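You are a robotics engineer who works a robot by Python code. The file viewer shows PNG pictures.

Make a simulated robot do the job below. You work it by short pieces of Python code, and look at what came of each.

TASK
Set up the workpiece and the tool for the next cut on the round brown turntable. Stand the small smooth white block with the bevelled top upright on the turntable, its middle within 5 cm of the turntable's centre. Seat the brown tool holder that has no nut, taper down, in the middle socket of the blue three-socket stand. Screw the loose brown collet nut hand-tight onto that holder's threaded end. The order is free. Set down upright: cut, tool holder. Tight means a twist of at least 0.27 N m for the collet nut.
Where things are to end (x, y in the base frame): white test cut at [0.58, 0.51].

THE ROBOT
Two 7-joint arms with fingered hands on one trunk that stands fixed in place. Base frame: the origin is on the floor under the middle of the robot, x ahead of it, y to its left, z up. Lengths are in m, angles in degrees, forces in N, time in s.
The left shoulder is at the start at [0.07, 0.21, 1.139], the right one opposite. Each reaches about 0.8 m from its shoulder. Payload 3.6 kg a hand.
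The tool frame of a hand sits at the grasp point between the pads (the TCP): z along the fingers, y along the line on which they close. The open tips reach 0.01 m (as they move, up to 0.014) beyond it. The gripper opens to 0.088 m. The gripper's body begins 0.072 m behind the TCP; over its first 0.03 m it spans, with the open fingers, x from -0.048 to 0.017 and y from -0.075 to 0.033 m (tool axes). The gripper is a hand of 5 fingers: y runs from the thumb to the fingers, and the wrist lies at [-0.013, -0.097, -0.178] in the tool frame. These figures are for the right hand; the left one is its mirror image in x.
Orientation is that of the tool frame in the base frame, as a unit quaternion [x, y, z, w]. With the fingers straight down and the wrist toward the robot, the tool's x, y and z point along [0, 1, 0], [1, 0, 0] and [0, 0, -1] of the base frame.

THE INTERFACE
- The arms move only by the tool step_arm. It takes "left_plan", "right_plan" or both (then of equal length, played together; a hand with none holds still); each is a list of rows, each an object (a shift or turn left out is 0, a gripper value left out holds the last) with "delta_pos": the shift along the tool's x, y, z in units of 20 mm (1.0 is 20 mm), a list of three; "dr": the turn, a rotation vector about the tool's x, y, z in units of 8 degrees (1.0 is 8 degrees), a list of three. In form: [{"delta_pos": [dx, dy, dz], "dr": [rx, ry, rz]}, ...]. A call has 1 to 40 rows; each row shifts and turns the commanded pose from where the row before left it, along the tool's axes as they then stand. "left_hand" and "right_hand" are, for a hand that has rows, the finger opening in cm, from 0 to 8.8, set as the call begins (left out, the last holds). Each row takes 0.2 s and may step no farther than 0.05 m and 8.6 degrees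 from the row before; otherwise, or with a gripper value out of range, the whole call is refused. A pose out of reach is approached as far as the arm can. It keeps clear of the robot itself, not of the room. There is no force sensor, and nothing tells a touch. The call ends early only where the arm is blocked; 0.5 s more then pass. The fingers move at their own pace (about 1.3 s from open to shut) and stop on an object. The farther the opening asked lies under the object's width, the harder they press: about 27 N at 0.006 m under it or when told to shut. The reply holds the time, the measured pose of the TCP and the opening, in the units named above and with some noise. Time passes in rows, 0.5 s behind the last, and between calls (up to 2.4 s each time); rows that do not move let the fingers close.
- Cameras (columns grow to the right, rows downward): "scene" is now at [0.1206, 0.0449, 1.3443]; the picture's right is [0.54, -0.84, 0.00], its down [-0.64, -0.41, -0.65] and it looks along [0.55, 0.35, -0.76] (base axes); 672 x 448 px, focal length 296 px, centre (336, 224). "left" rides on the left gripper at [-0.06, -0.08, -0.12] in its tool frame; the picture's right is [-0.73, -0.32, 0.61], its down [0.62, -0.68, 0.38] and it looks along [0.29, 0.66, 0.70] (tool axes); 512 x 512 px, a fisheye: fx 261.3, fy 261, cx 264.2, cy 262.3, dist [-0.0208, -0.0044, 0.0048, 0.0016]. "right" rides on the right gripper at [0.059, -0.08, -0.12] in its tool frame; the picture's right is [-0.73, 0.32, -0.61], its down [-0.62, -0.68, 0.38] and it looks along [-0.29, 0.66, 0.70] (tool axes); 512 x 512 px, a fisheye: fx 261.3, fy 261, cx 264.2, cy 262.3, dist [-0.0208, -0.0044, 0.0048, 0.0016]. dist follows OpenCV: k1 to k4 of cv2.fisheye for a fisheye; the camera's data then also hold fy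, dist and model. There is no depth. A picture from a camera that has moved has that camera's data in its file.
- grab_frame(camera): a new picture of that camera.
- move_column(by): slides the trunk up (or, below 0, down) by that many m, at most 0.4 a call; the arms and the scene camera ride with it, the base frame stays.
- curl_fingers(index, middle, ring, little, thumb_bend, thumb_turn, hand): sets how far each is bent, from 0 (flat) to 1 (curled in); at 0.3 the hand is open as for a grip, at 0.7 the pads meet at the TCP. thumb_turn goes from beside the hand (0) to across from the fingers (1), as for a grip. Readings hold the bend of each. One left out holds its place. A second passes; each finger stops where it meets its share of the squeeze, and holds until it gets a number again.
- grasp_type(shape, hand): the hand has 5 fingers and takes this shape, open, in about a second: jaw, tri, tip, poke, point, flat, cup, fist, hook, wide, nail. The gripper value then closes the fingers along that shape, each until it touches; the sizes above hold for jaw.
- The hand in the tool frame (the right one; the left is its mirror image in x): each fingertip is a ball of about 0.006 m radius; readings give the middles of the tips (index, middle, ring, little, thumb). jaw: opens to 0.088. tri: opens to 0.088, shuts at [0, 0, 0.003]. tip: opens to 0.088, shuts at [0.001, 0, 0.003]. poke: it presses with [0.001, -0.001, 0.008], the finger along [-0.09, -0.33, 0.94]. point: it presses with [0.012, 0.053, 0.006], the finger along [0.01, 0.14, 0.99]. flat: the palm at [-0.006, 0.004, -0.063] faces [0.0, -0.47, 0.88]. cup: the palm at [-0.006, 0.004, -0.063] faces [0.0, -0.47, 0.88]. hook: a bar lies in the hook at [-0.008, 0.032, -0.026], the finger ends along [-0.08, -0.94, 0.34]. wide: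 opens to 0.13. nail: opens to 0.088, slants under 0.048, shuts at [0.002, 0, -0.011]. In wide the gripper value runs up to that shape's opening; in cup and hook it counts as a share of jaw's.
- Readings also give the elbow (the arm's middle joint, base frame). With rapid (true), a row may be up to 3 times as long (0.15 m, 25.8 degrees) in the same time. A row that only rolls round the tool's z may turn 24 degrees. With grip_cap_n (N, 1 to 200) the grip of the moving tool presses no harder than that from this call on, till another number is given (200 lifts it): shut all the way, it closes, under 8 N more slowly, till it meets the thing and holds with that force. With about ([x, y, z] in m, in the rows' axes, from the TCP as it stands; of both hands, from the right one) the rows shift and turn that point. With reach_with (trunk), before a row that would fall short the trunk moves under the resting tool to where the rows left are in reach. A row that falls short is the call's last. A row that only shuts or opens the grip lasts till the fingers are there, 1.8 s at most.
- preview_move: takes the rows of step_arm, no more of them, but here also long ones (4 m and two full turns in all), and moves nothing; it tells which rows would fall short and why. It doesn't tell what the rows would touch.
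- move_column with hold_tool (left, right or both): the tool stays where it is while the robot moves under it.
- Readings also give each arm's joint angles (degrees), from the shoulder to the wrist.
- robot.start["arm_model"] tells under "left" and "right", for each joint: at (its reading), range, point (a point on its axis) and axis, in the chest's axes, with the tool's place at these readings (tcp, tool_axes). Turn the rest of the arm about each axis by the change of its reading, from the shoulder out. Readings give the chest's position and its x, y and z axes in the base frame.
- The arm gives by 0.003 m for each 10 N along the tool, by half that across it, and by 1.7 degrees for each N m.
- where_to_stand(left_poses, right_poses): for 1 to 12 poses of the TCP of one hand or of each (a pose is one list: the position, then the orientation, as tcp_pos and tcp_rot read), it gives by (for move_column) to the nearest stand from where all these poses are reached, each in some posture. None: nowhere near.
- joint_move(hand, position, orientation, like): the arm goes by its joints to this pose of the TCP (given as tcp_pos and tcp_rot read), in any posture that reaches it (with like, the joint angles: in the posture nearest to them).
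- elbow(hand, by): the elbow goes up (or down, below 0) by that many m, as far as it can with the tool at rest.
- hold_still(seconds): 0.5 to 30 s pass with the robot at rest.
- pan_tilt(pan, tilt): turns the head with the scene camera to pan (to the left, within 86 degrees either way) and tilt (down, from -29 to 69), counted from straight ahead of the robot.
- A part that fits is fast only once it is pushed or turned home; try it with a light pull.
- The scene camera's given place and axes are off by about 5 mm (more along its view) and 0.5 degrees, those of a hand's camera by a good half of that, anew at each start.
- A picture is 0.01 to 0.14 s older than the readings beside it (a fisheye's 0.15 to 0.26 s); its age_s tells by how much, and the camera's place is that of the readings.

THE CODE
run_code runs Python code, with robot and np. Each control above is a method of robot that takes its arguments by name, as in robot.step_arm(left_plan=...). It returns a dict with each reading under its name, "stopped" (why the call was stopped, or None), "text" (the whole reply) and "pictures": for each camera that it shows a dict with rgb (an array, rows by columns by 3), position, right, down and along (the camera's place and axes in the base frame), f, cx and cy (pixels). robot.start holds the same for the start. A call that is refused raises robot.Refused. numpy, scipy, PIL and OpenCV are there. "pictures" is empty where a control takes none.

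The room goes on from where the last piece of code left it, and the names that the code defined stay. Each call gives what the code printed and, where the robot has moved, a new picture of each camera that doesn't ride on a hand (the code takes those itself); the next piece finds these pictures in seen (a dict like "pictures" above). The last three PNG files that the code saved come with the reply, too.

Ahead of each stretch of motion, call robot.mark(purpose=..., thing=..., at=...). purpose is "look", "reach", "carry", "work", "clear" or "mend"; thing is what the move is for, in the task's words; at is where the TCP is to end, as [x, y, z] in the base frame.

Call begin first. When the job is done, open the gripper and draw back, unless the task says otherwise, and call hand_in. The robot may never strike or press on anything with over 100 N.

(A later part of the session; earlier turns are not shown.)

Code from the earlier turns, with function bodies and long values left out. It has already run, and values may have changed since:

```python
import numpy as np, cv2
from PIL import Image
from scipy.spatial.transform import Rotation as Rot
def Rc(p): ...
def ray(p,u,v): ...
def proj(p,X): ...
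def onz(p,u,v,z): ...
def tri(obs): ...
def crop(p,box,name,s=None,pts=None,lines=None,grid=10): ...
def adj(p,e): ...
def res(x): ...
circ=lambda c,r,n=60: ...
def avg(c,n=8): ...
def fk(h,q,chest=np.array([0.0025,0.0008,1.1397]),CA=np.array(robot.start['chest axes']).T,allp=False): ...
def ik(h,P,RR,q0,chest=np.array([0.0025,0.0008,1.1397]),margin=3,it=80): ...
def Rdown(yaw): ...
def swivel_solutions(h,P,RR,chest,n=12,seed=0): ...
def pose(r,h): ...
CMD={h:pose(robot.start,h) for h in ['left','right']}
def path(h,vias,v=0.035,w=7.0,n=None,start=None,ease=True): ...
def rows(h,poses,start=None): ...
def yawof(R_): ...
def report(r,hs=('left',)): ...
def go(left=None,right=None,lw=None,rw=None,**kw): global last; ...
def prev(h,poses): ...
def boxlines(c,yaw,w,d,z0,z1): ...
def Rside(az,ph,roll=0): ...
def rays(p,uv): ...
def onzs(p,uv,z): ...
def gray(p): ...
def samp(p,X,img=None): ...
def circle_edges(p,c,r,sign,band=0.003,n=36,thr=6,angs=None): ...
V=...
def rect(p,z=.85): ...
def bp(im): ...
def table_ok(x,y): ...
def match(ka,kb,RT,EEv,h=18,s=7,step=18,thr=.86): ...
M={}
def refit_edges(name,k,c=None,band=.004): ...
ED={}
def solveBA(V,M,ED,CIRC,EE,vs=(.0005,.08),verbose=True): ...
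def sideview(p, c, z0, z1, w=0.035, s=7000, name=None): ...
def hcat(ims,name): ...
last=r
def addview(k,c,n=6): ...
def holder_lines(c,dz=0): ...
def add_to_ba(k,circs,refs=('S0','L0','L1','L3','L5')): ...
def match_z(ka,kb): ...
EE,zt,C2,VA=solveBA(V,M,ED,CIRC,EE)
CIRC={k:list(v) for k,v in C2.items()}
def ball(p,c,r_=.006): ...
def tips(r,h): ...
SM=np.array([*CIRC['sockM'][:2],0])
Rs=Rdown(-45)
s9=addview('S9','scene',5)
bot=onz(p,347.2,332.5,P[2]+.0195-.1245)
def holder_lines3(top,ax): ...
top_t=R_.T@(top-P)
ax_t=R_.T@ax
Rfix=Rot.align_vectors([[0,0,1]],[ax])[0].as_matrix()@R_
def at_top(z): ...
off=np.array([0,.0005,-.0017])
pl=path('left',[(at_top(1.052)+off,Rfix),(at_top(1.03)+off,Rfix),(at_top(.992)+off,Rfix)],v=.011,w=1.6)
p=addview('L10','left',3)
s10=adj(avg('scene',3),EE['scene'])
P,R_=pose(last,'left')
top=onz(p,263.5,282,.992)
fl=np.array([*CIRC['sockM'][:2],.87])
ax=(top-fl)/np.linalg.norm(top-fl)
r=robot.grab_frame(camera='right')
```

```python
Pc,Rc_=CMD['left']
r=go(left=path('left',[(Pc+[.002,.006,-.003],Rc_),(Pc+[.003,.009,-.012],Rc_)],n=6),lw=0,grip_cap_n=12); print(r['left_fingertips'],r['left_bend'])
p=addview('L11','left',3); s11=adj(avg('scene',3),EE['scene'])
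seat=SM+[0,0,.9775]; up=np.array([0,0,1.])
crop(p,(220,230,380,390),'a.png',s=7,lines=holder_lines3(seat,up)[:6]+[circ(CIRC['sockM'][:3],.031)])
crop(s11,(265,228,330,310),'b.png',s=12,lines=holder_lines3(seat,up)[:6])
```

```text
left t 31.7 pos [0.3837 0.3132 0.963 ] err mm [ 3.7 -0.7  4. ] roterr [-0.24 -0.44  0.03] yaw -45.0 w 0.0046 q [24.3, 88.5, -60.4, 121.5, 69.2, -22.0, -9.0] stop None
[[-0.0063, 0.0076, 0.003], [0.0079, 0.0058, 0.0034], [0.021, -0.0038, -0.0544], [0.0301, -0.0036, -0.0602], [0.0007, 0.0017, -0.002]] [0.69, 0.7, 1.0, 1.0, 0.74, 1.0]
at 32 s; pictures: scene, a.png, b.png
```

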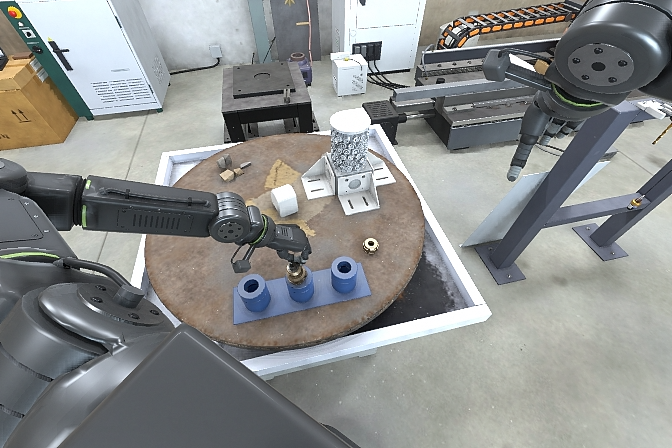

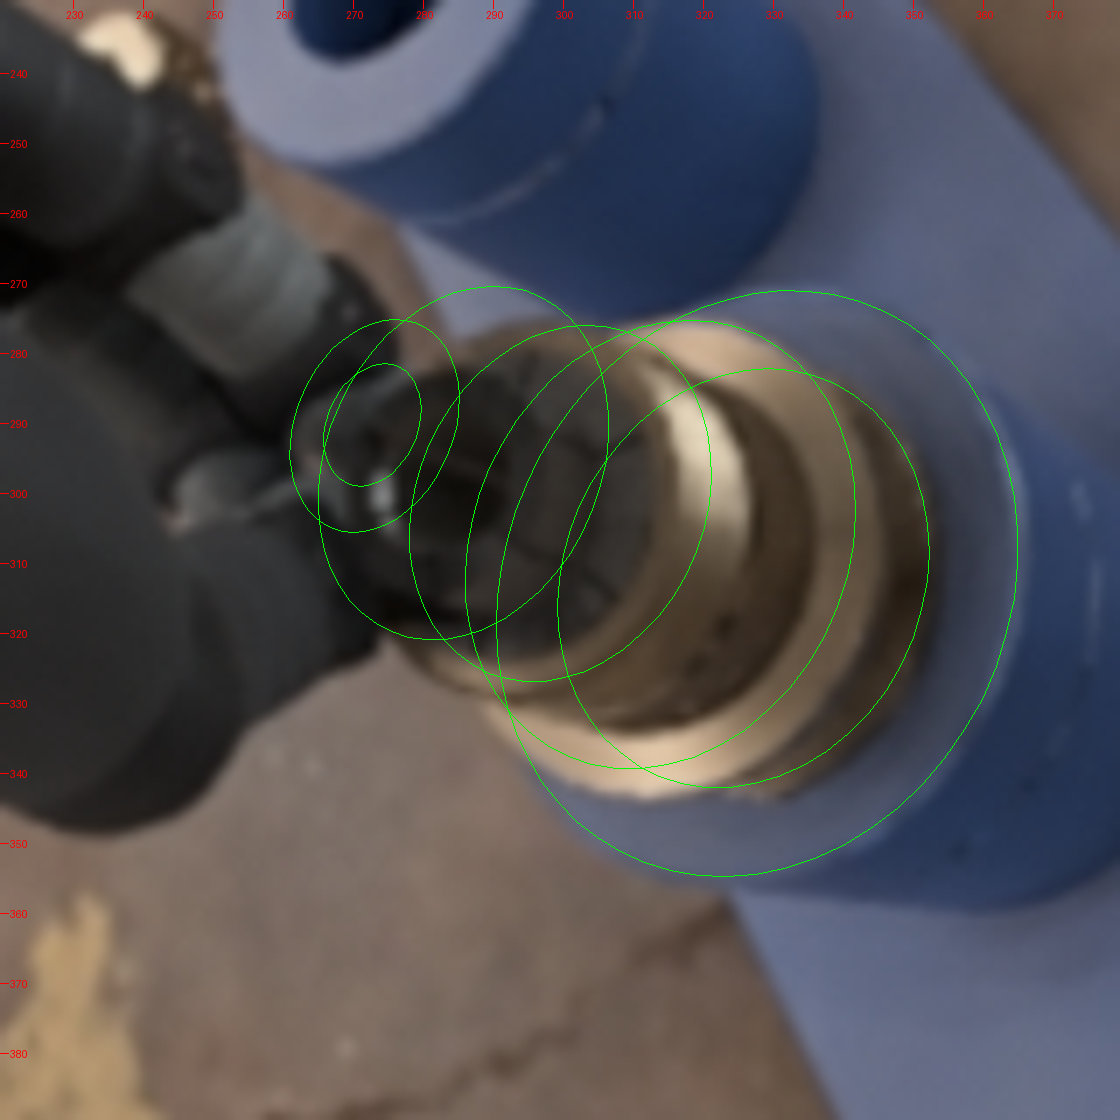

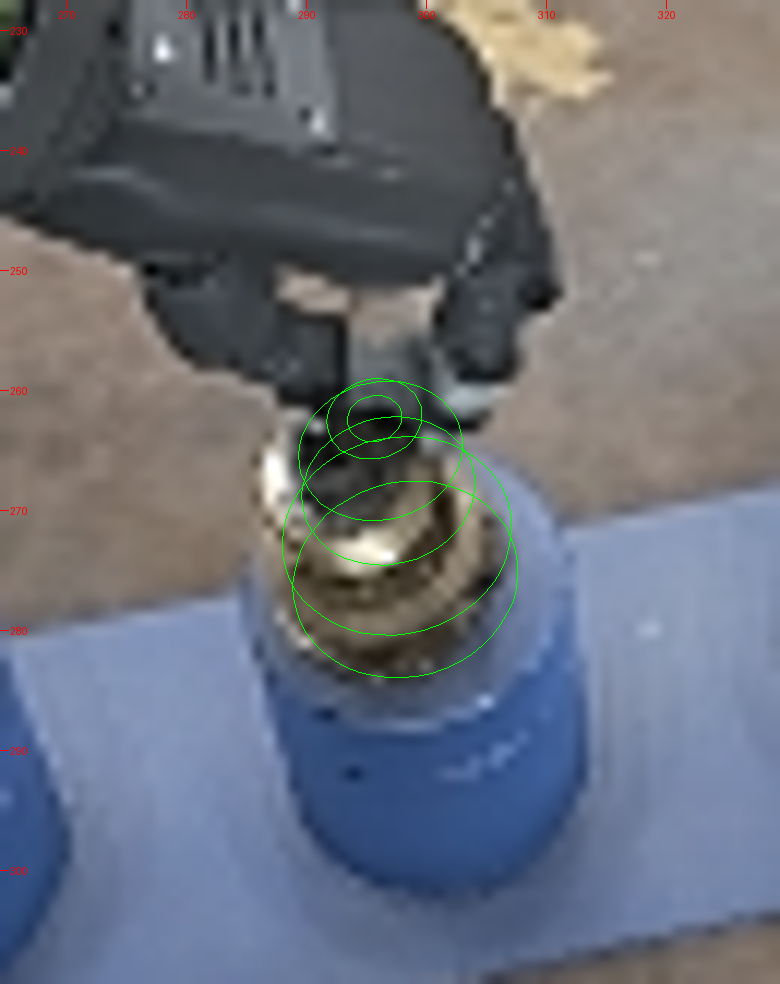

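```python
Pc,Rc_=CMD['left']
robot.mark(purpose='clear',thing='brown tool holder',at=[.385,.313,1.01])
r=go(left=path('left',[(Pc+[.008,.005,.006],Rc_),(Pc+[.009,.005,.02],Rc_),(np.array([.385,.312,1.005]),Rs)],n=7),lw=6.0); print(r['left_fingertips'],r['left_bend'])
p=addview('L12','left',6); s12=addview('S12','scene',6)
crop(p,(240,240,400,400),'a.png',s=7,lines=holder_lines3(seat,up)[:6]+[circ(CIRC['sockM'][:3],.031)])
crop(s12,(265,228,330,310),'b.png',s=12,lines=holder_lines3(seat,up)[:6]+[circ(CIRC['sockM'][:3],.031)])
Image.fromarray(p['rgb']).resize((1024,1024),Image.BICUBIC).save('c.png')
```

```text
left t 33.7 pos [0.3844 0.3114 1.0065] err mm [-0.6 -0.6  1.5] roterr [ 0.04 -0.11 -0.08] yaw -45.1 w 0.0589 q [28.0, 91.3, -56.5, 123.3, 85.4, -29.5, -17.1] stop None
[[-0.007, 0.0357, 0.0033], [0.0081, 0.0357, 0.0049], [0.0215, -0.0062, -0.0454], [0.031, -0.0074, -0.0525], [0.0, -0.0366, 0.0015]] [0.42, 0.43, 0.95, 0.96, 0.44, 0.99]
at 34 s; pictures: scene, a.png, b.png, c.png
```

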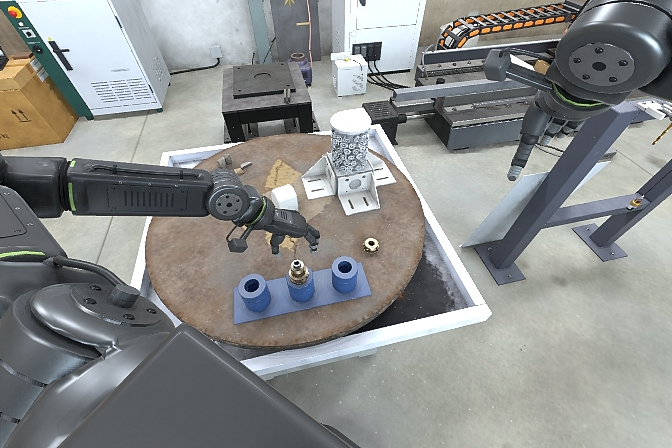

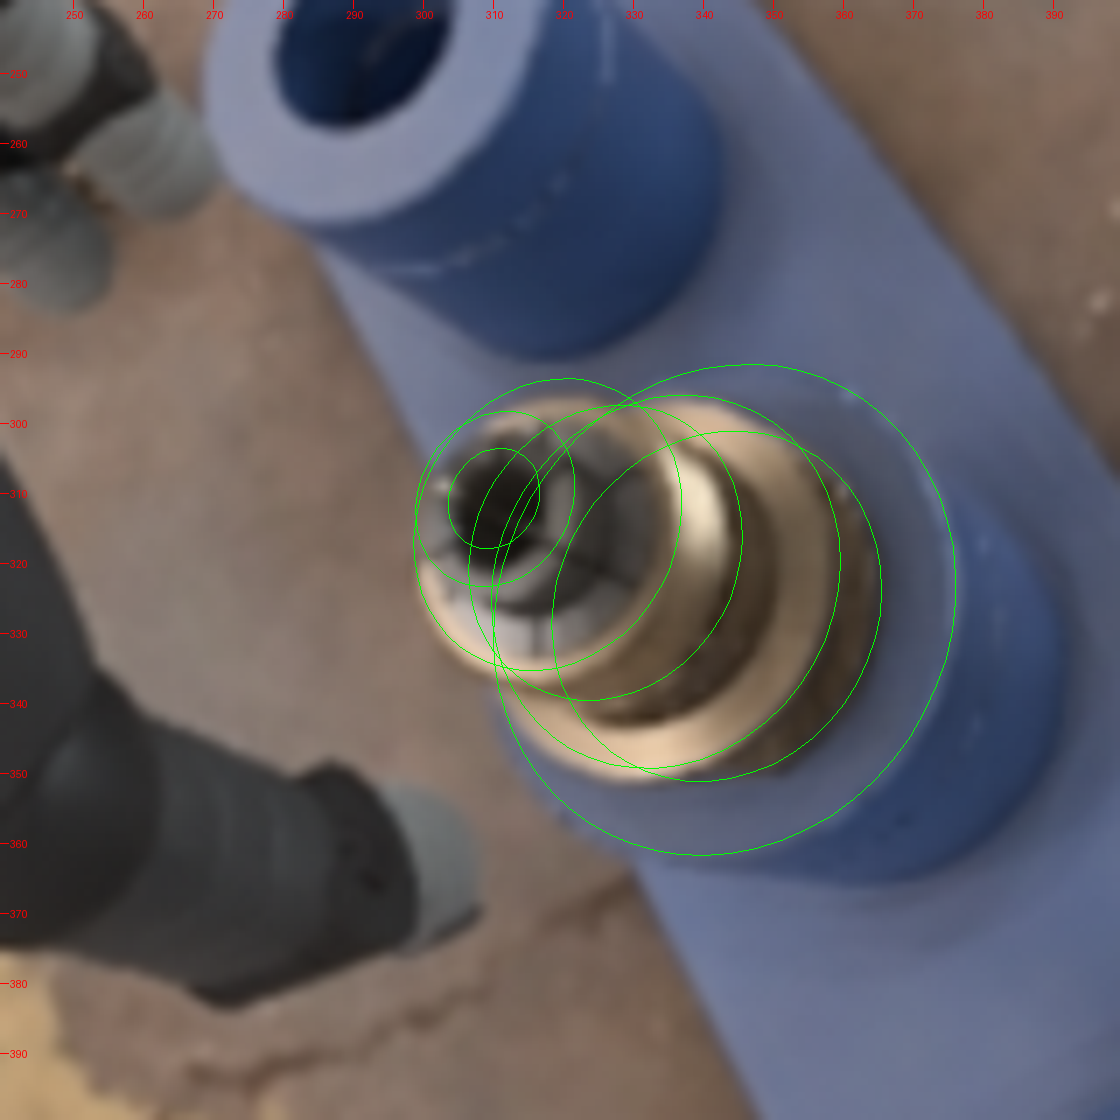

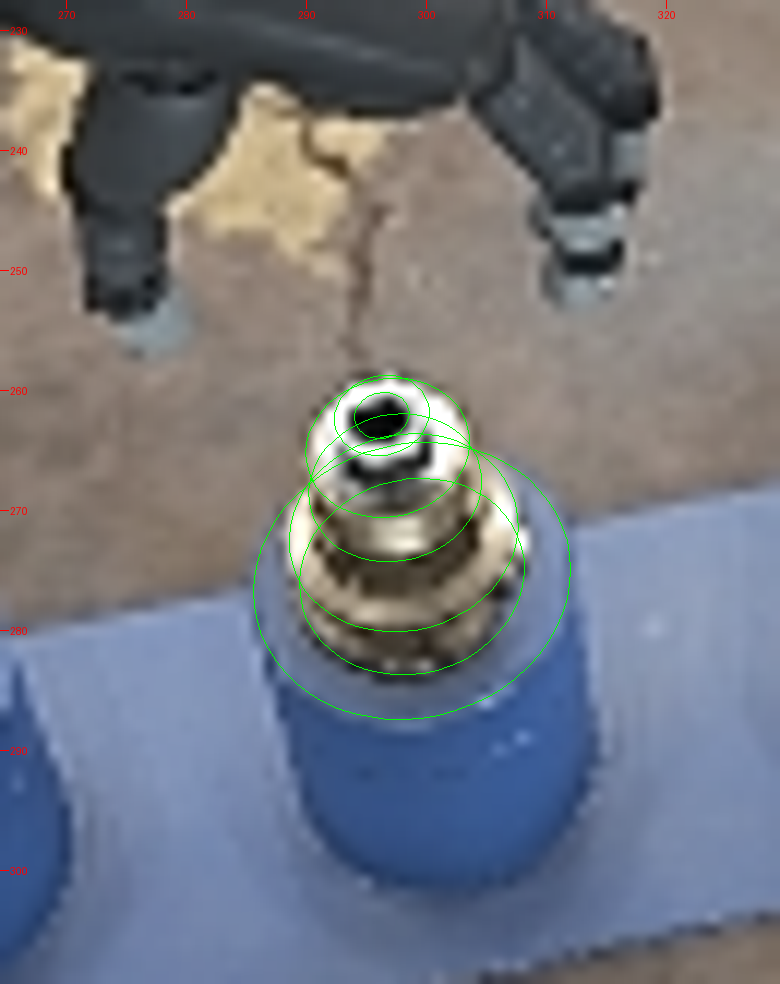

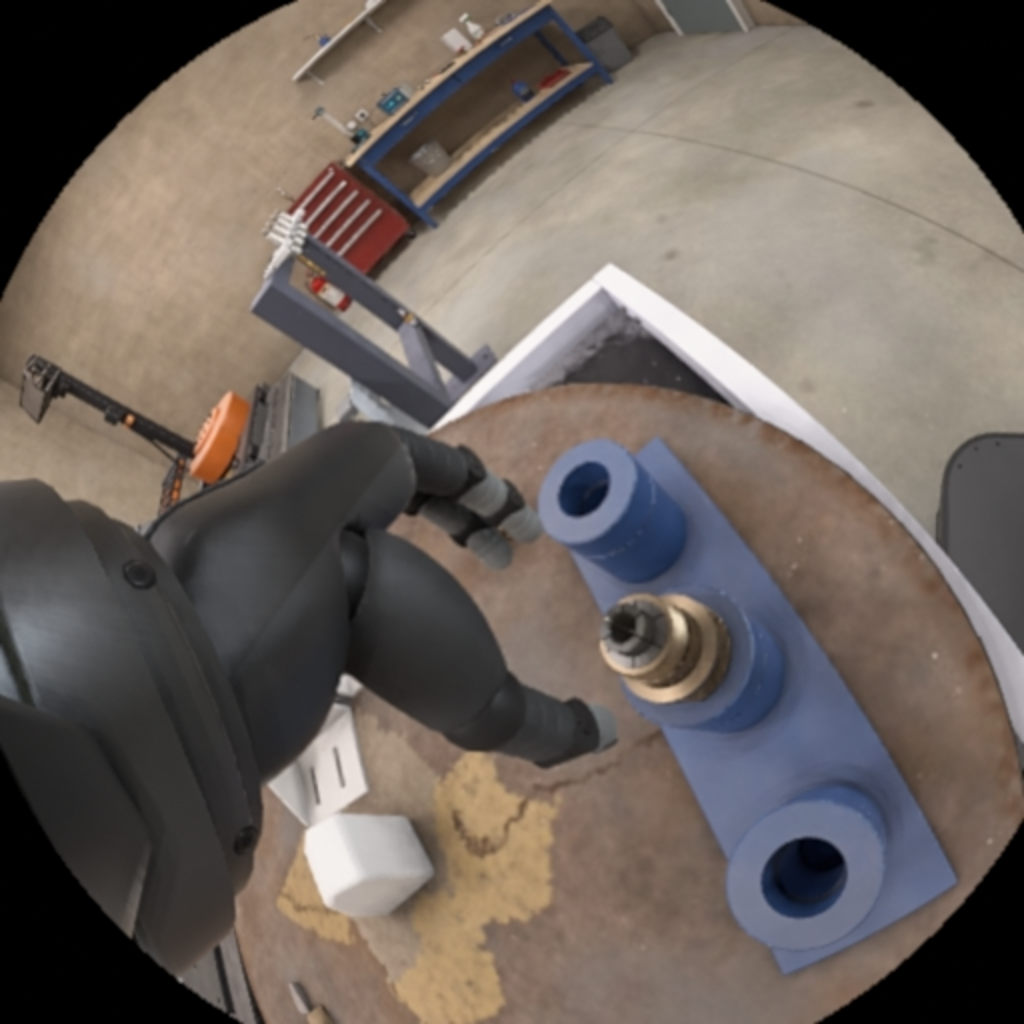

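```python
CH=np.array(last['chest position']); print(CH)
for az,ph,ro in [(80,20,0),(80,20,10),(80,20,-10),(85,25,0),(90,25,0),(80,30,0)]:
    q,e=ik('right',SM+[0,0,.935],Rside(az,ph,ro),[35,-8,-96,70,-44,-41,160],CH,margin=5)
    print(az,ph,ro,q.round(0),round(e,4))
CMD['right']=pose(last,'right')
Rr=Rside(82,23)
fw=np.array([np.cos(np.radians(82)),np.sin(np.radians(82)),0])
preR=SM+[0,0,1.0]-0.035*fw
plR=path('right',[(np.array([.47,.13,1.14]),Rside(86,58)),(preR,Rr)],v=.035,w=6.5)
print(len(plR))
r=prev('right',plR+path('right',[(SM+[0,0,.935],Rr)],start=plR[-1],v=.02))
print({k:v for k,v in r.items() if k not in('text','pictures')})
```

```text
[0.003  0.0018 1.3182]
80 20 0 [ 30. -10. -93.  69. -47. -45. 167.] 0.0
80 20 10 [ 29. -11. -90.  72. -37. -47. 164.] 0.0
80 20 -10 [ 28. -10. -91.  67. -60. -41. 167.] 0.0001
85 25 0 [ 34.  -9. -94.  73. -36. -43. 157.] 0.0
90 25 0 [ 37.  -7. -95.  73. -34. -38. 156.] 0.0
80 30 0 [ 34. -11. -94.  73. -31. -52. 150.] 0.0
15
every row is in reach
right fingertips at the last pose, as now bent (base frame): [[0.421, 0.3, 0.94], [0.421, 0.295, 0.926], [0.42, 0.287, 0.915], [0.415, 0.268, 0.909], [0.323, 0.311, 0.935]]
{'stopped': None, 'every row is in reach': '', 'right fingertips at the last pose, as now bent (base frame)': [[0.421, 0.3, 0.94], [0.421, 0.295, 0.926], [0.42, 0.287, 0.915], [0.415, 0.268, 0.909], [0.323, 0.311, 0.935]]}
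at 34 s; pictures: scene
```

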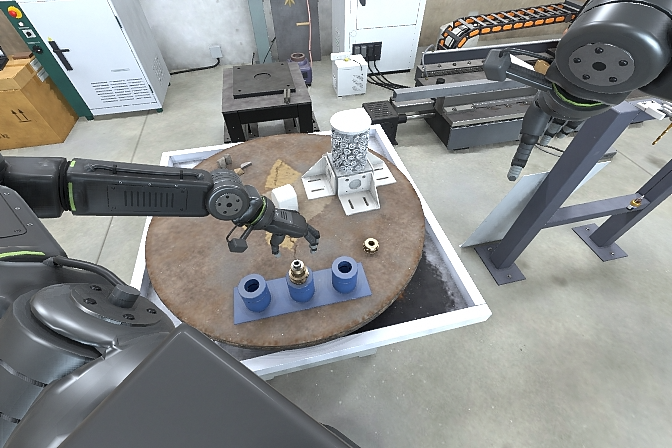

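```python
def spheres(h,P,R_,w=.06,curl=False):
    s=[]
    for i,x in enumerate([.007,-.008,-.023,-.036]):
        if curl and i>=2: s+=[(x,.005,-.037,.01),(x,.02,-.065,.014)]
        else: s+=[(x,w/2+.006,.002 if i<3 else -.014,.007),(x*1.05,w/4+.024,-.028,.01),(x*1.1,.025,-.062,.014)]
    s+=[(0,-w/2-.006,.002,.008),(0,-w/4-.028,-.025,.011),(0,-.042,-.058,.015),(-.013,-.01,-.09,.034),(-.013,-.045,-.12,.038),(-.013,-.097,-.178,.05),(.063,-.088,-.128,.03)]
    s=np.array(s)
    if h=='left': s[:,0]*=-1
    return P+s[:,:3]@R_.T,s[:,3]
def clear(Lp,Rp,wl=.06,wr=.07):
    a,ra=spheres('left',*Lp,wl,True); b,rb=spheres('right',*Rp,wr)
    D=np.linalg.norm(a[:,None]-b[None],axis=2)-ra[:,None]-rb[None]; i,j=np.unravel_index(D.argmin(),D.shape)
    return round(D.min(),3),int(i),int(j)
N=np.array([*CIRC['nut'][:2],0]); Rn=Rdown(-25)
preR=SM+[0,0,.985]-0.04*fw
plR=path('right',[(np.array([.42,.08,1.15]),Rside(86,58)),(np.array([.365,.2,1.04]),Rside(83,32)),(preR,Rr)],v=.035,w=6.5)
plL=path('left',[(np.array([.46,.285,1.01]),Rdown(-38)),(np.array([.56,.235,.96]),Rdown(-28)),(N+[0,0,.905],Rn)],n=len(plR))
print(len(plR),[clear(a,b,wr=.088) for a,b in zip(plL,plR)])
holdR=(SM+[0,0,.935],Rr)
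print('nut',clear((N+[0,0,.858],Rn),holdR))
for yaw in range(10,-190,-15): print(yaw,clear((SM+[0,0,.969],Rdown(yaw)),holdR,wl=.052,wr=.044),end='; ')
print()
r=robot.preview_move(left_plan=rows('left',plL),right_plan=rows('right',plR)); print(r['text'])
```

```text
15 [(np.float64(0.321), 15, 18), (np.float64(0.301), 15, 18), (np.float64(0.27), 2, 12), (np.float64(0.237), 16, 12), (np.float64(0.199), 16, 12), (np.float64(0.165), 16, 12), (np.float64(0.136), 16, 12), (np.float64(0.109), 16, 0), (np.float64(0.07), 16, 0), (np.float64(0.038), 16, 0), (np.float64(0.022), 16, 0), (np.float64(0.024), 16, 0), (np.float64(0.029), 16, 1), (np.float64(0.039), 16, 1), (np.float64(0.045), 16, 1)]
nut (np.float64(0.06), 16, 2)
10 (np.float64(-0.001), 16, 18); -5 (np.float64(-0.0), 16, 18); -20 (np.float64(0.001), 0, 1); -35 (np.float64(0.0), 0, 1); -50 (np.float64(0.0), 3, 1); -65 (np.float64(0.001), 3, 1); -80 (np.float64(0.006), 3, 1); -95 (np.float64(0.006), 3, 2); -110 (np.float64(0.011), 3, 2); -125 (np.float64(0.011), 0, 13); -140 (np.float64(0.008), 0, 13); -155 (np.float64(0.008), 0, 13); -170 (np.float64(0.007), 3, 13); -185 (np.float64(0.009), 3, 13); 
every row is in reach
left fingertips at the last pose, as now bent (base frame): [[0.615, 0.199, 0.902], [0.621, 0.212, 0.902], [0.589, 0.242, 0.951], [0.592, 0.251, 0.958], [0.552, 0.236, 0.903]]
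right fingertips at the last pose, as now bent (base frame): [[0.416, 0.261, 0.989], [0.416, 0.256, 0.976], [0.415, 0.248, 0.965], [0.41, 0.229, 0.959], [0.317, 0.272, 0.985]]
at 34 s; pictures: scene
```

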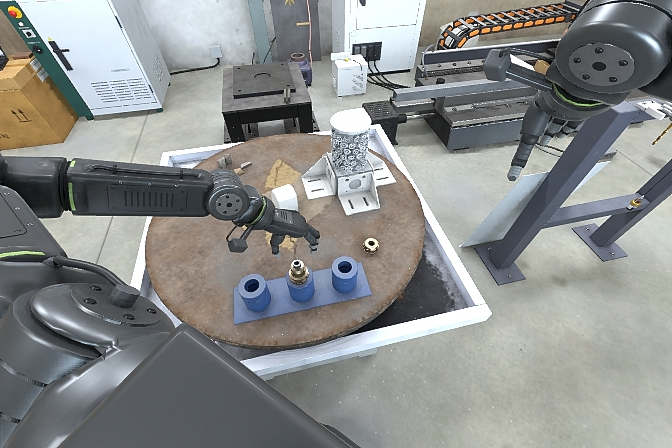

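```python
Rr=Rside(82,20)
plR=path('right',[(np.array([.42,.08,1.15]),Rside(86,58)),(np.array([.365,.2,1.04]),Rside(83,30)),(preR,Rr)],v=.035,w=6.5)
plL=path('left',[(np.array([.46,.285,1.01]),Rdown(-38)),(np.array([.56,.235,.96]),Rdown(-28)),(N+[0,0,.9],Rn)],n=12)
plL=plL+[plL[-1]]*(len(plR)-len(plL))
print(min(clear(a,b,wr=.08) for a,b in zip(plL,plR)))
r=robot.preview_move(left_plan=rows('left',plL),right_plan=rows('right',plR)); print(r['text'][:200])
assert 'every row is in reach' in r['text']
robot.mark(purpose='reach',thing='brown collet nut (left hand), tool holder to steady it (right hand)',at=(N+[0,0,.86]).tolist())
r=go(left=plL,right=plR,lw=6.0,rw=7.6,grip_cap_n=200)
pL=addview('L13','left',5); pR=addview('R13','right',5); s13=addview('S13','scene',3)
Image.fromarray(pL['rgb']).resize((1024,1024),Image.BICUBIC).save('a.png')
Image.fromarray(pR['rgb']).resize((1024,1024),Image.BICUBIC).save('b.png')
crop(s13,(220,170,420,370),'c.png',s=5)
print(r['right_fingertips'],r['right_elbow'])
```

```text
(np.float64(0.032), 16, 0)
every row is in reach
left fingertips at the last pose, as now bent (base frame): [[0.615, 0.199, 0.897], [0.622, 0.212, 0.896], [0.589, 0.242, 0.946], [0.592, 0.251, 0.952], [0.552, 0.236, 0.898]]
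ri
left t 37.9 pos [0.5856 0.2216 0.9008] err mm [-0.2  1.3  0.8] roterr [-0.06  0.1  -0.  ] yaw -25.0 w 0.0589 q [42.3, 42.2, -59.5, 79.8, 52.1, -42.8, 9.1] stop None
right t 37.9 pos [0.3682 0.2639 0.987 ] err mm [ 1.2 -2.   2. ] roterr [-0.04 -0.16  0.17] yaw -7.8 w 0.0767 q [37.2, 0.6, -95.3, 91.5, -35.0, -52.5, 158.2] stop None
[[0.0054, 0.0434, 0.004], [-0.0087, 0.044, 0.0031], [-0.023, 0.0448, 0.0], [-0.0358, 0.0437, -0.0144], [0.0002, -0.0447, 0.0031]] [0.2533, -0.1821, 1.0707]
at 38 s; pictures: scene, a.png, b.png, c.png
```

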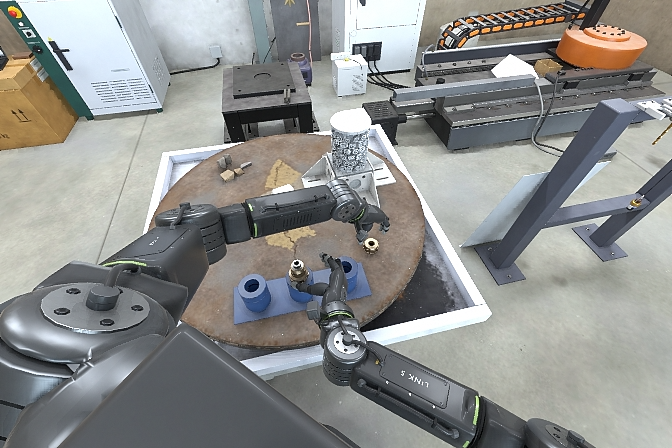

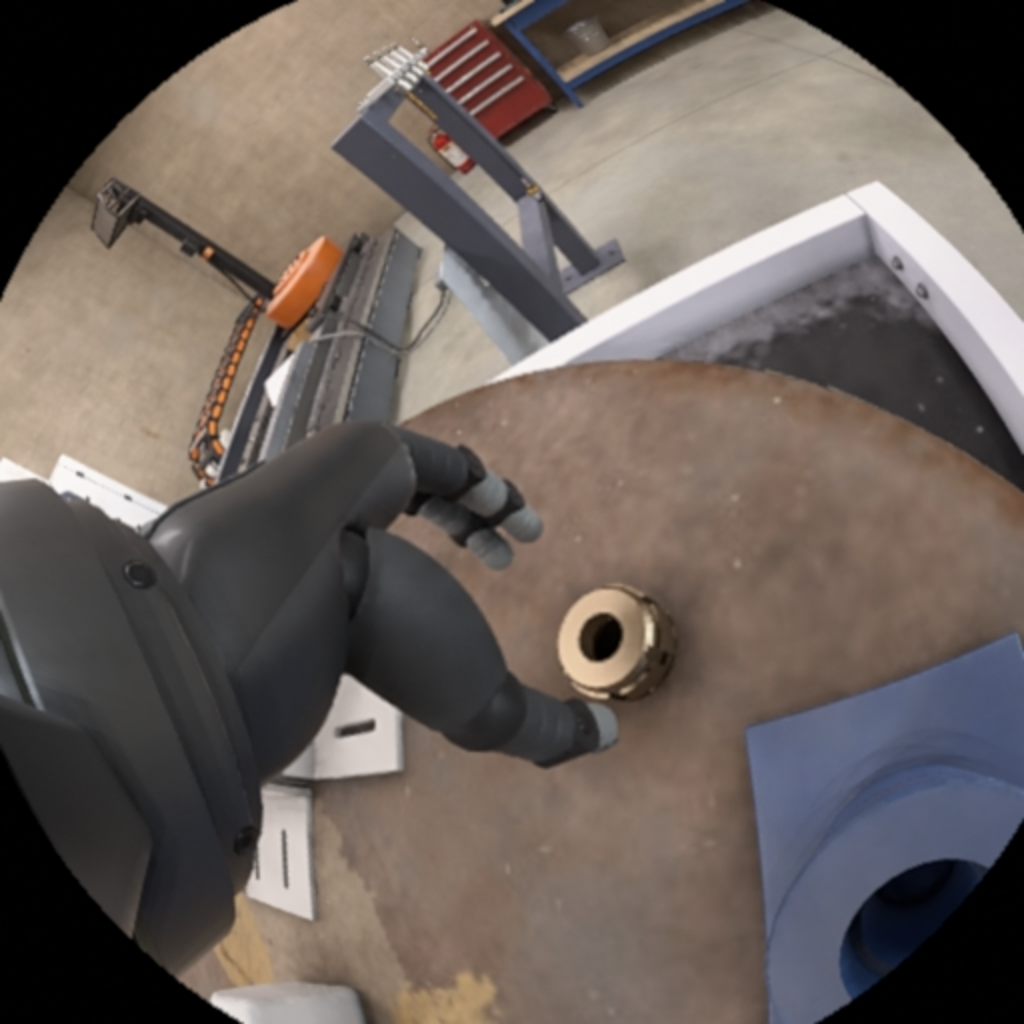

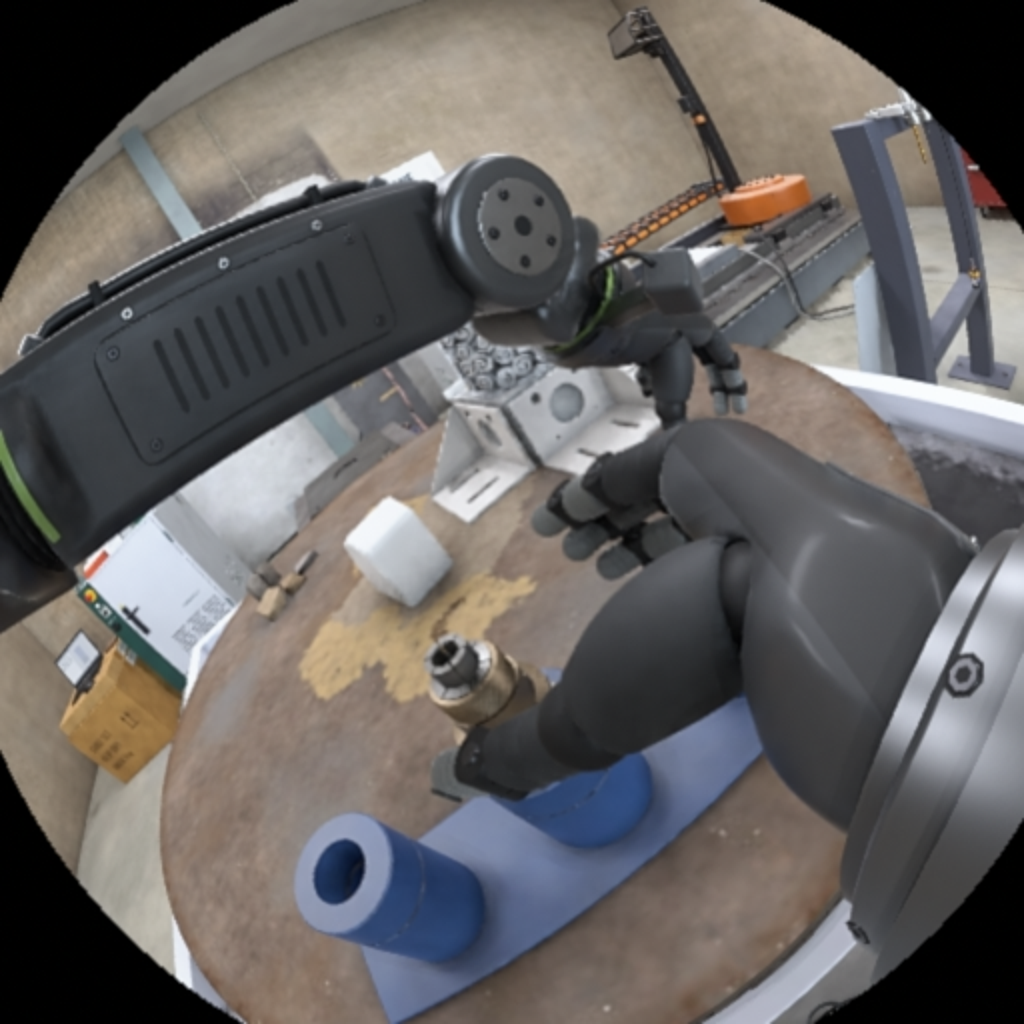

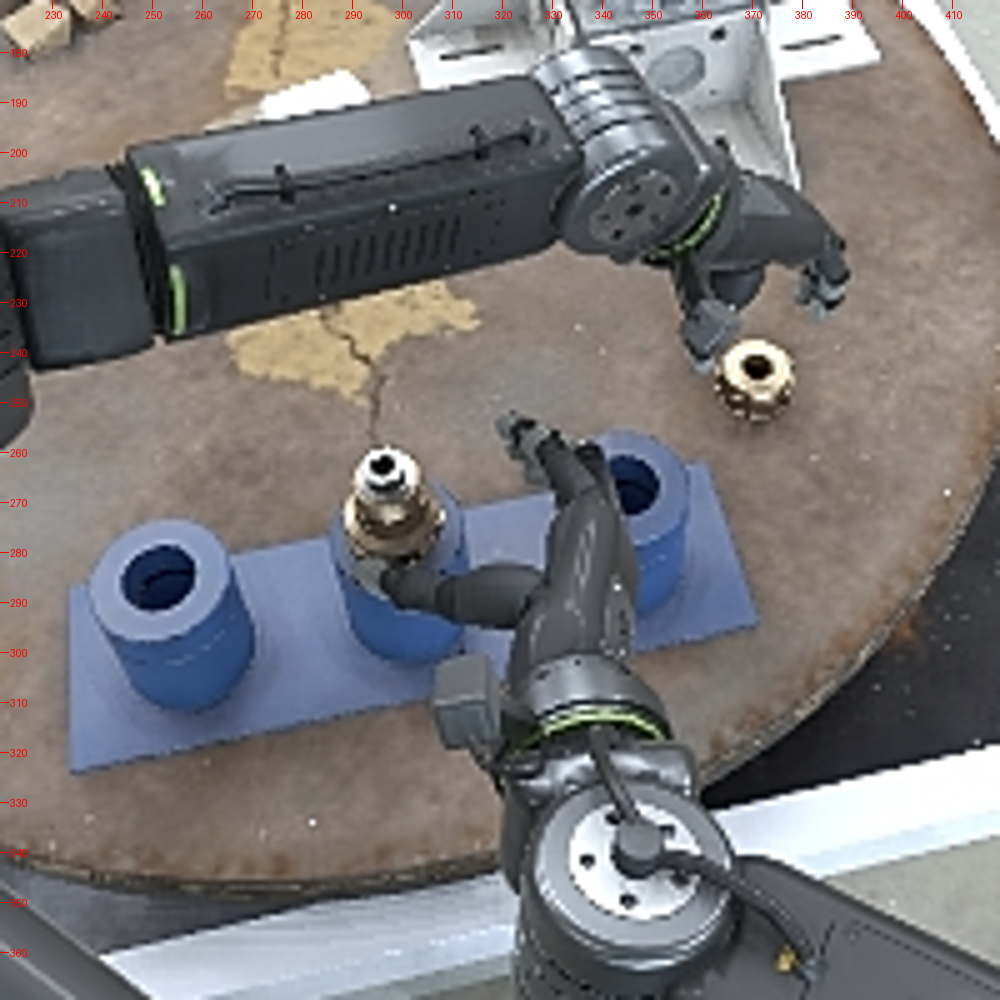

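```python
for k in ['L7','L8','L10','L11','S9','S13']: V.pop(k,None)
CIRC['htop2']=[.3726,.3055,.9775,.0051]
add_to_ba('L13',['nut'],refs=('S0','L0','L6','R0'))
add_to_ba('R13',['sockL','htop2'],refs=('S0','L0','L1','L3'))
add_to_ba('L12',['sockL','sockR','htop2'],refs=('S0','L0','L1','L3'))
add_to_ba('L9',['sockR'],refs=('S0','L0'))
add_to_ba('S12',['sockL','sockR','htop2'],refs=('L0','L1'))
EE,zt,C2,VA=solveBA(V,M,ED,CIRC,EE); CIRC={k:list(v) for k,v in C2.items()}
seat=np.array(CIRC['htop2'][:3])
def nut_lines(c,ax=np.array([0,0,1.])):
    u=np.cross(ax,[1,0,0]);u/=np.linalg.norm(u);v=np.cross(ax,u)
    return [[np.array(c[:3])-ax*d+r_*(u*np.cos(a)+v*np.sin(a)) for a in np.linspace(0,2*np.pi,50)] for d,r_ in [(0,.0085),(0,.018),(.004,.0205),(.0228,.0205)]]
crop(VA['L13'],(265,280,350,365),'a.png',s=12,lines=nut_lines(CIRC['nut']))
crop(VA['R13'],(190,240,340,430),'b.png',s=6,lines=holder_lines3(seat,up)[:4]+[ball(VA['R13'],t) for t in tips(last,'right')])
```

```text
{('S0', 'L13'): 36, ('L0', 'L13'): 42, ('L6', 'L13'): 42, ('R0', 'L13'): 26}
nut L13 [0.5857 0.2204 0.8652 0.0089] 36 0.09
{('S0', 'R13'): 215, ('L0', 'R13'): 175, ('L1', 'R13'): 113, ('L3', 'R13'): 58}
sockL R13 [0.2941 0.3811 0.9193 0.0169] 36 0.1
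htop2 R13 [0.3709 0.301  0.9775 0.0054] 36 0.19
{('S0', 'L12'): 97, ('L0', 'L12'): 51, ('L1', 'L12'): 75, ('L3', 'L12'): 97}
sockL L12 [0.2951 0.3845 0.9193 0.0169] 36 0.09
sockR L12 [0.4511 0.2284 0.9194 0.0166] 36 0.15
htop2 L12 [0.3717 0.3067 0.9775 0.0057] 35 0.88
{('S0', 'L9'): 119, ('L0', 'L9'): 70}
sockR L9 [0.4515 0.2276 0.9194 0.0166] 36 0.14
{('L0', 'S12'): 191, ('L1', 'S12'): 72}
sockL S12 [0.2945 0.3836 0.9193 0.0169] 36 0.28
sockR S12 [0.4507 0.2275 0.9194 0.0169] 36 0.31
htop2 S12 [0.3713 0.3052 0.9775 0.0053] 36 0.39
cost 235.954255325544 6757 zt 0.8411262769734161
scene [ 2.   0.2 -6.5] [-0.62  0.16  0.28]
left [ 1.6  0.6 -3.2] [-0.19 -0.02  0.18]
right [-1.7 -1.4  7.6] [-0.36 -0.24  0.11]
S0 [ 0.1 -0.  -0.2] [ 0.    0.01 -0.01]
L0 [-0.6 -0.1  0.2] [-0.02  0.06  0.01]
R0 [-0.1  0.4  1.4] [ 0.11 -0.07 -0.01]
L1 [0.2 0.  0.7] [ 0.1   0.01 -0.01]
L2 [ 0.7 -0.6 -0.7] [-0.04 -0.02 -0.11]
L3 [-0.1  0.5 -0.6] [-0.01  0.04  0.01]
L4 [-0.4 -0.7 -0.1] [-0.07  0.06 -0.01]
S5 [-0.2  0.   0.2] [-0.01  0.    0.  ]
L5 [ 0.6  0.8 -1.7] [-0.08 -0.07  0.07]
R5 [ 0.3 -0.3 -1.3] [-0.09  0.08 -0.02]
L6 [0.5 0.4 1.1] [-0.03 -0.02  0.06]
L9 [-0.6 -0.3  0.3] [ 0.09 -0.04  0.01]
L12 [-0.1 -0.5 -0. ] [-0.01 -0.04 -0.01]
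S12 [ 0.1 -0.   0. ] [-0.    0.01 -0.  ]
L13 [-0.5  0.1  0.9] [ 0.04  0.02 -0.02]
R13 [-0.   0.3 -0.2] [-0.01 -0.01  0.02]
sockR [0.4513 0.2265 0.918  0.0167]
sockM [0.3733 0.3044 0.918  0.0168]
sockL [0.2952 0.3824 0.918  0.0168]
nut [0.5863 0.2194 0.8639 0.0086]
htop [0.5617 0.3088 0.9693 0.0051]
htop2 [0.3726 0.3042 0.9748 0.0055]
at 38 s; pictures: a.png, b.png
```

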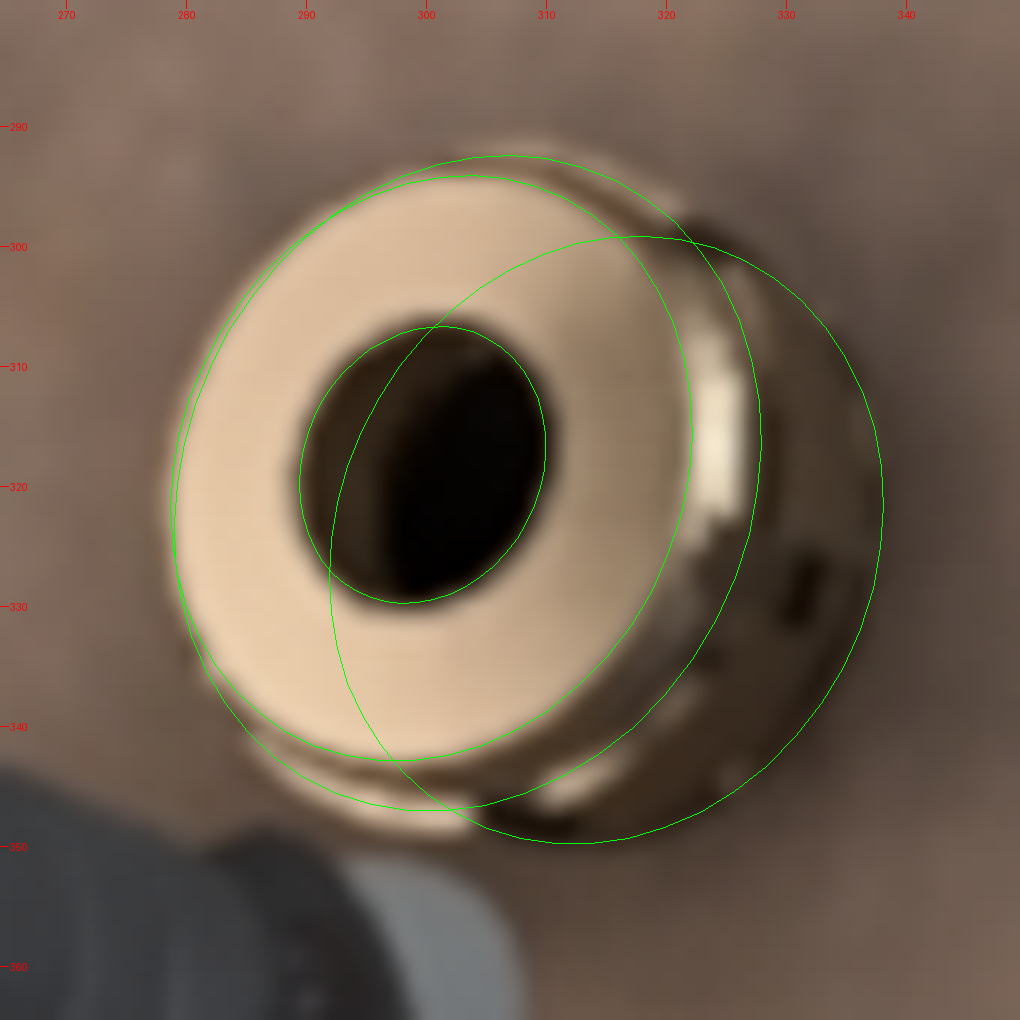

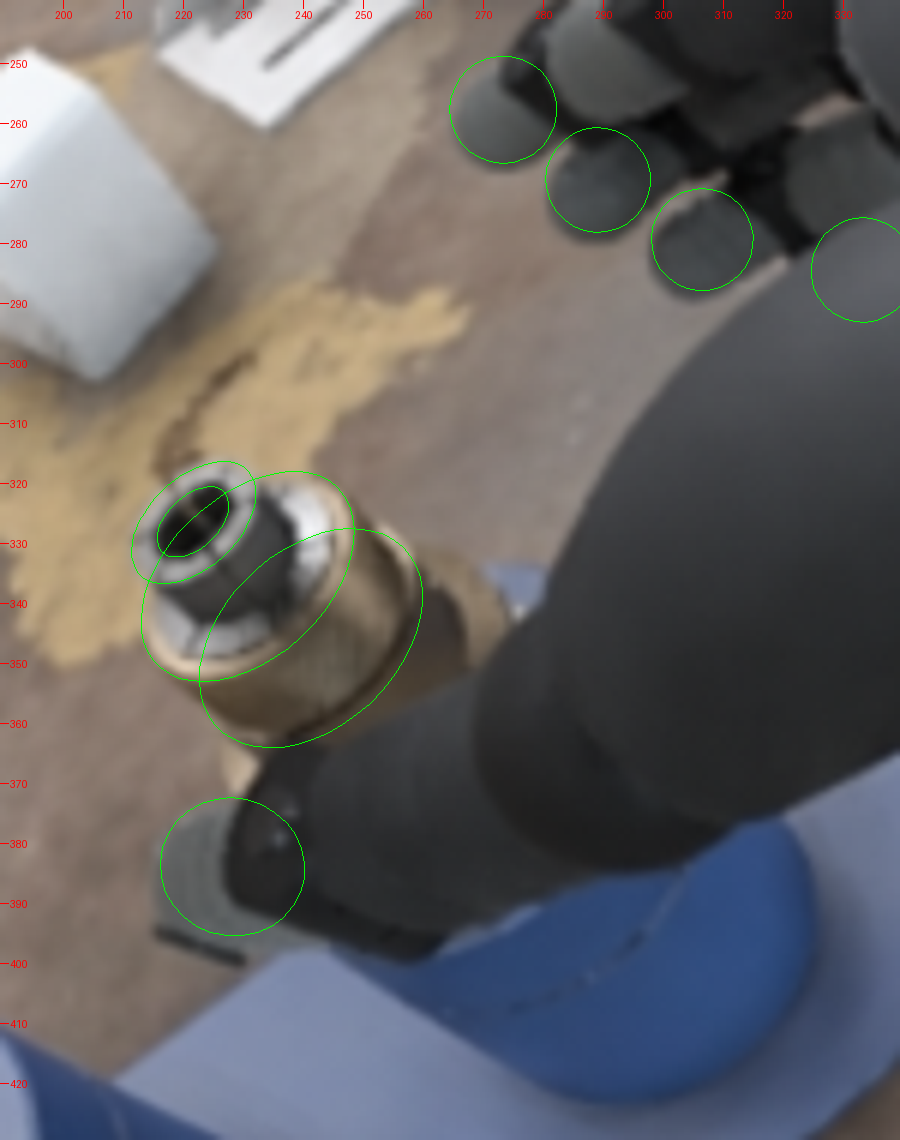

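```python
N=np.array([*CIRC['nut'][:2],0]); SM=np.array([*CIRC['sockM'][:2],0]); SM=(SM+[*seat[:2],0])/2
gN=N+[0,0,.858]+[.0002,-.0003,-.0009]
gR=SM+[0,0,.9355]-.001*fw+[-.0006,.001,-.0016]
plR=path('right',[(gR-.012*fw+[0,0,.022],Rr),(gR,Rr)],n=7)
plL=path('left',[(gN+[0,0,.02],Rn),(gN,Rn)],n=7)
r=go(left=plL,right=plR,lw=5.4)
P,R_=pose(r,'left'); print('nut in tool',R_.T@(N+[0,0,.854]-P)); print(r['left_fingertips'])
print(tips(r,'right')-SM)
pL=adj(avg('left',3),EE['left']); pR=adj(avg('right',3),EE['right']); sS=adj(avg('scene',3),EE['scene'])
crop(pL,(210,230,340,380),'a.png',s=7,lines=nut_lines(CIRC['nut'])+[ball(pL,t) for t in tips(last,'left')[[0,1,4]]])
crop(pR,(170,220,340,410),'b.png',s=6,lines=holder_lines3(seat,up)[:4]+[ball(pR,t) for t in tips(last,'right')])
crop(sS,(270,240,370,330),'c.png',s=10)
```

```text
left t 39.7 pos [0.5873 0.2203 0.8572] err mm [0.8 1.2 0.1] roterr [-0.06  0.1  -0.  ] yaw -25.0 w 0.0526 q [40.5, 37.9, -60.5, 71.3, 52.5, -37.0, 5.1] stop None
right t 39.7 pos [0.3702 0.3027 0.934 ] err mm [-2.  -1.6  0.1] roterr [-0.03 -0.06  0.04] yaw -8.0 w 0.0767 q [29.7, -8.5, -92.2, 70.8, -47.4, -42.4, 165.7] stop None
nut in tool [-0.0012 -0.0006  0.0032]
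[[-0.0067, 0.0334, 0.0026], [0.0072, 0.0331, 0.0034], [0.0215, -0.0062, -0.0454], [0.031, -0.0074, -0.0525], [0.0005, -0.0344, 0.0021]]
[[ 0.041  -0.0021  0.9378]
 [ 0.0408 -0.0078  0.9248]
 [ 0.0405 -0.0156  0.9124]
 [ 0.037  -0.0332  0.9053]
 [-0.0466  0.0075  0.9331]]
at 40 s; pictures: scene, a.png, b.png, c.png
```

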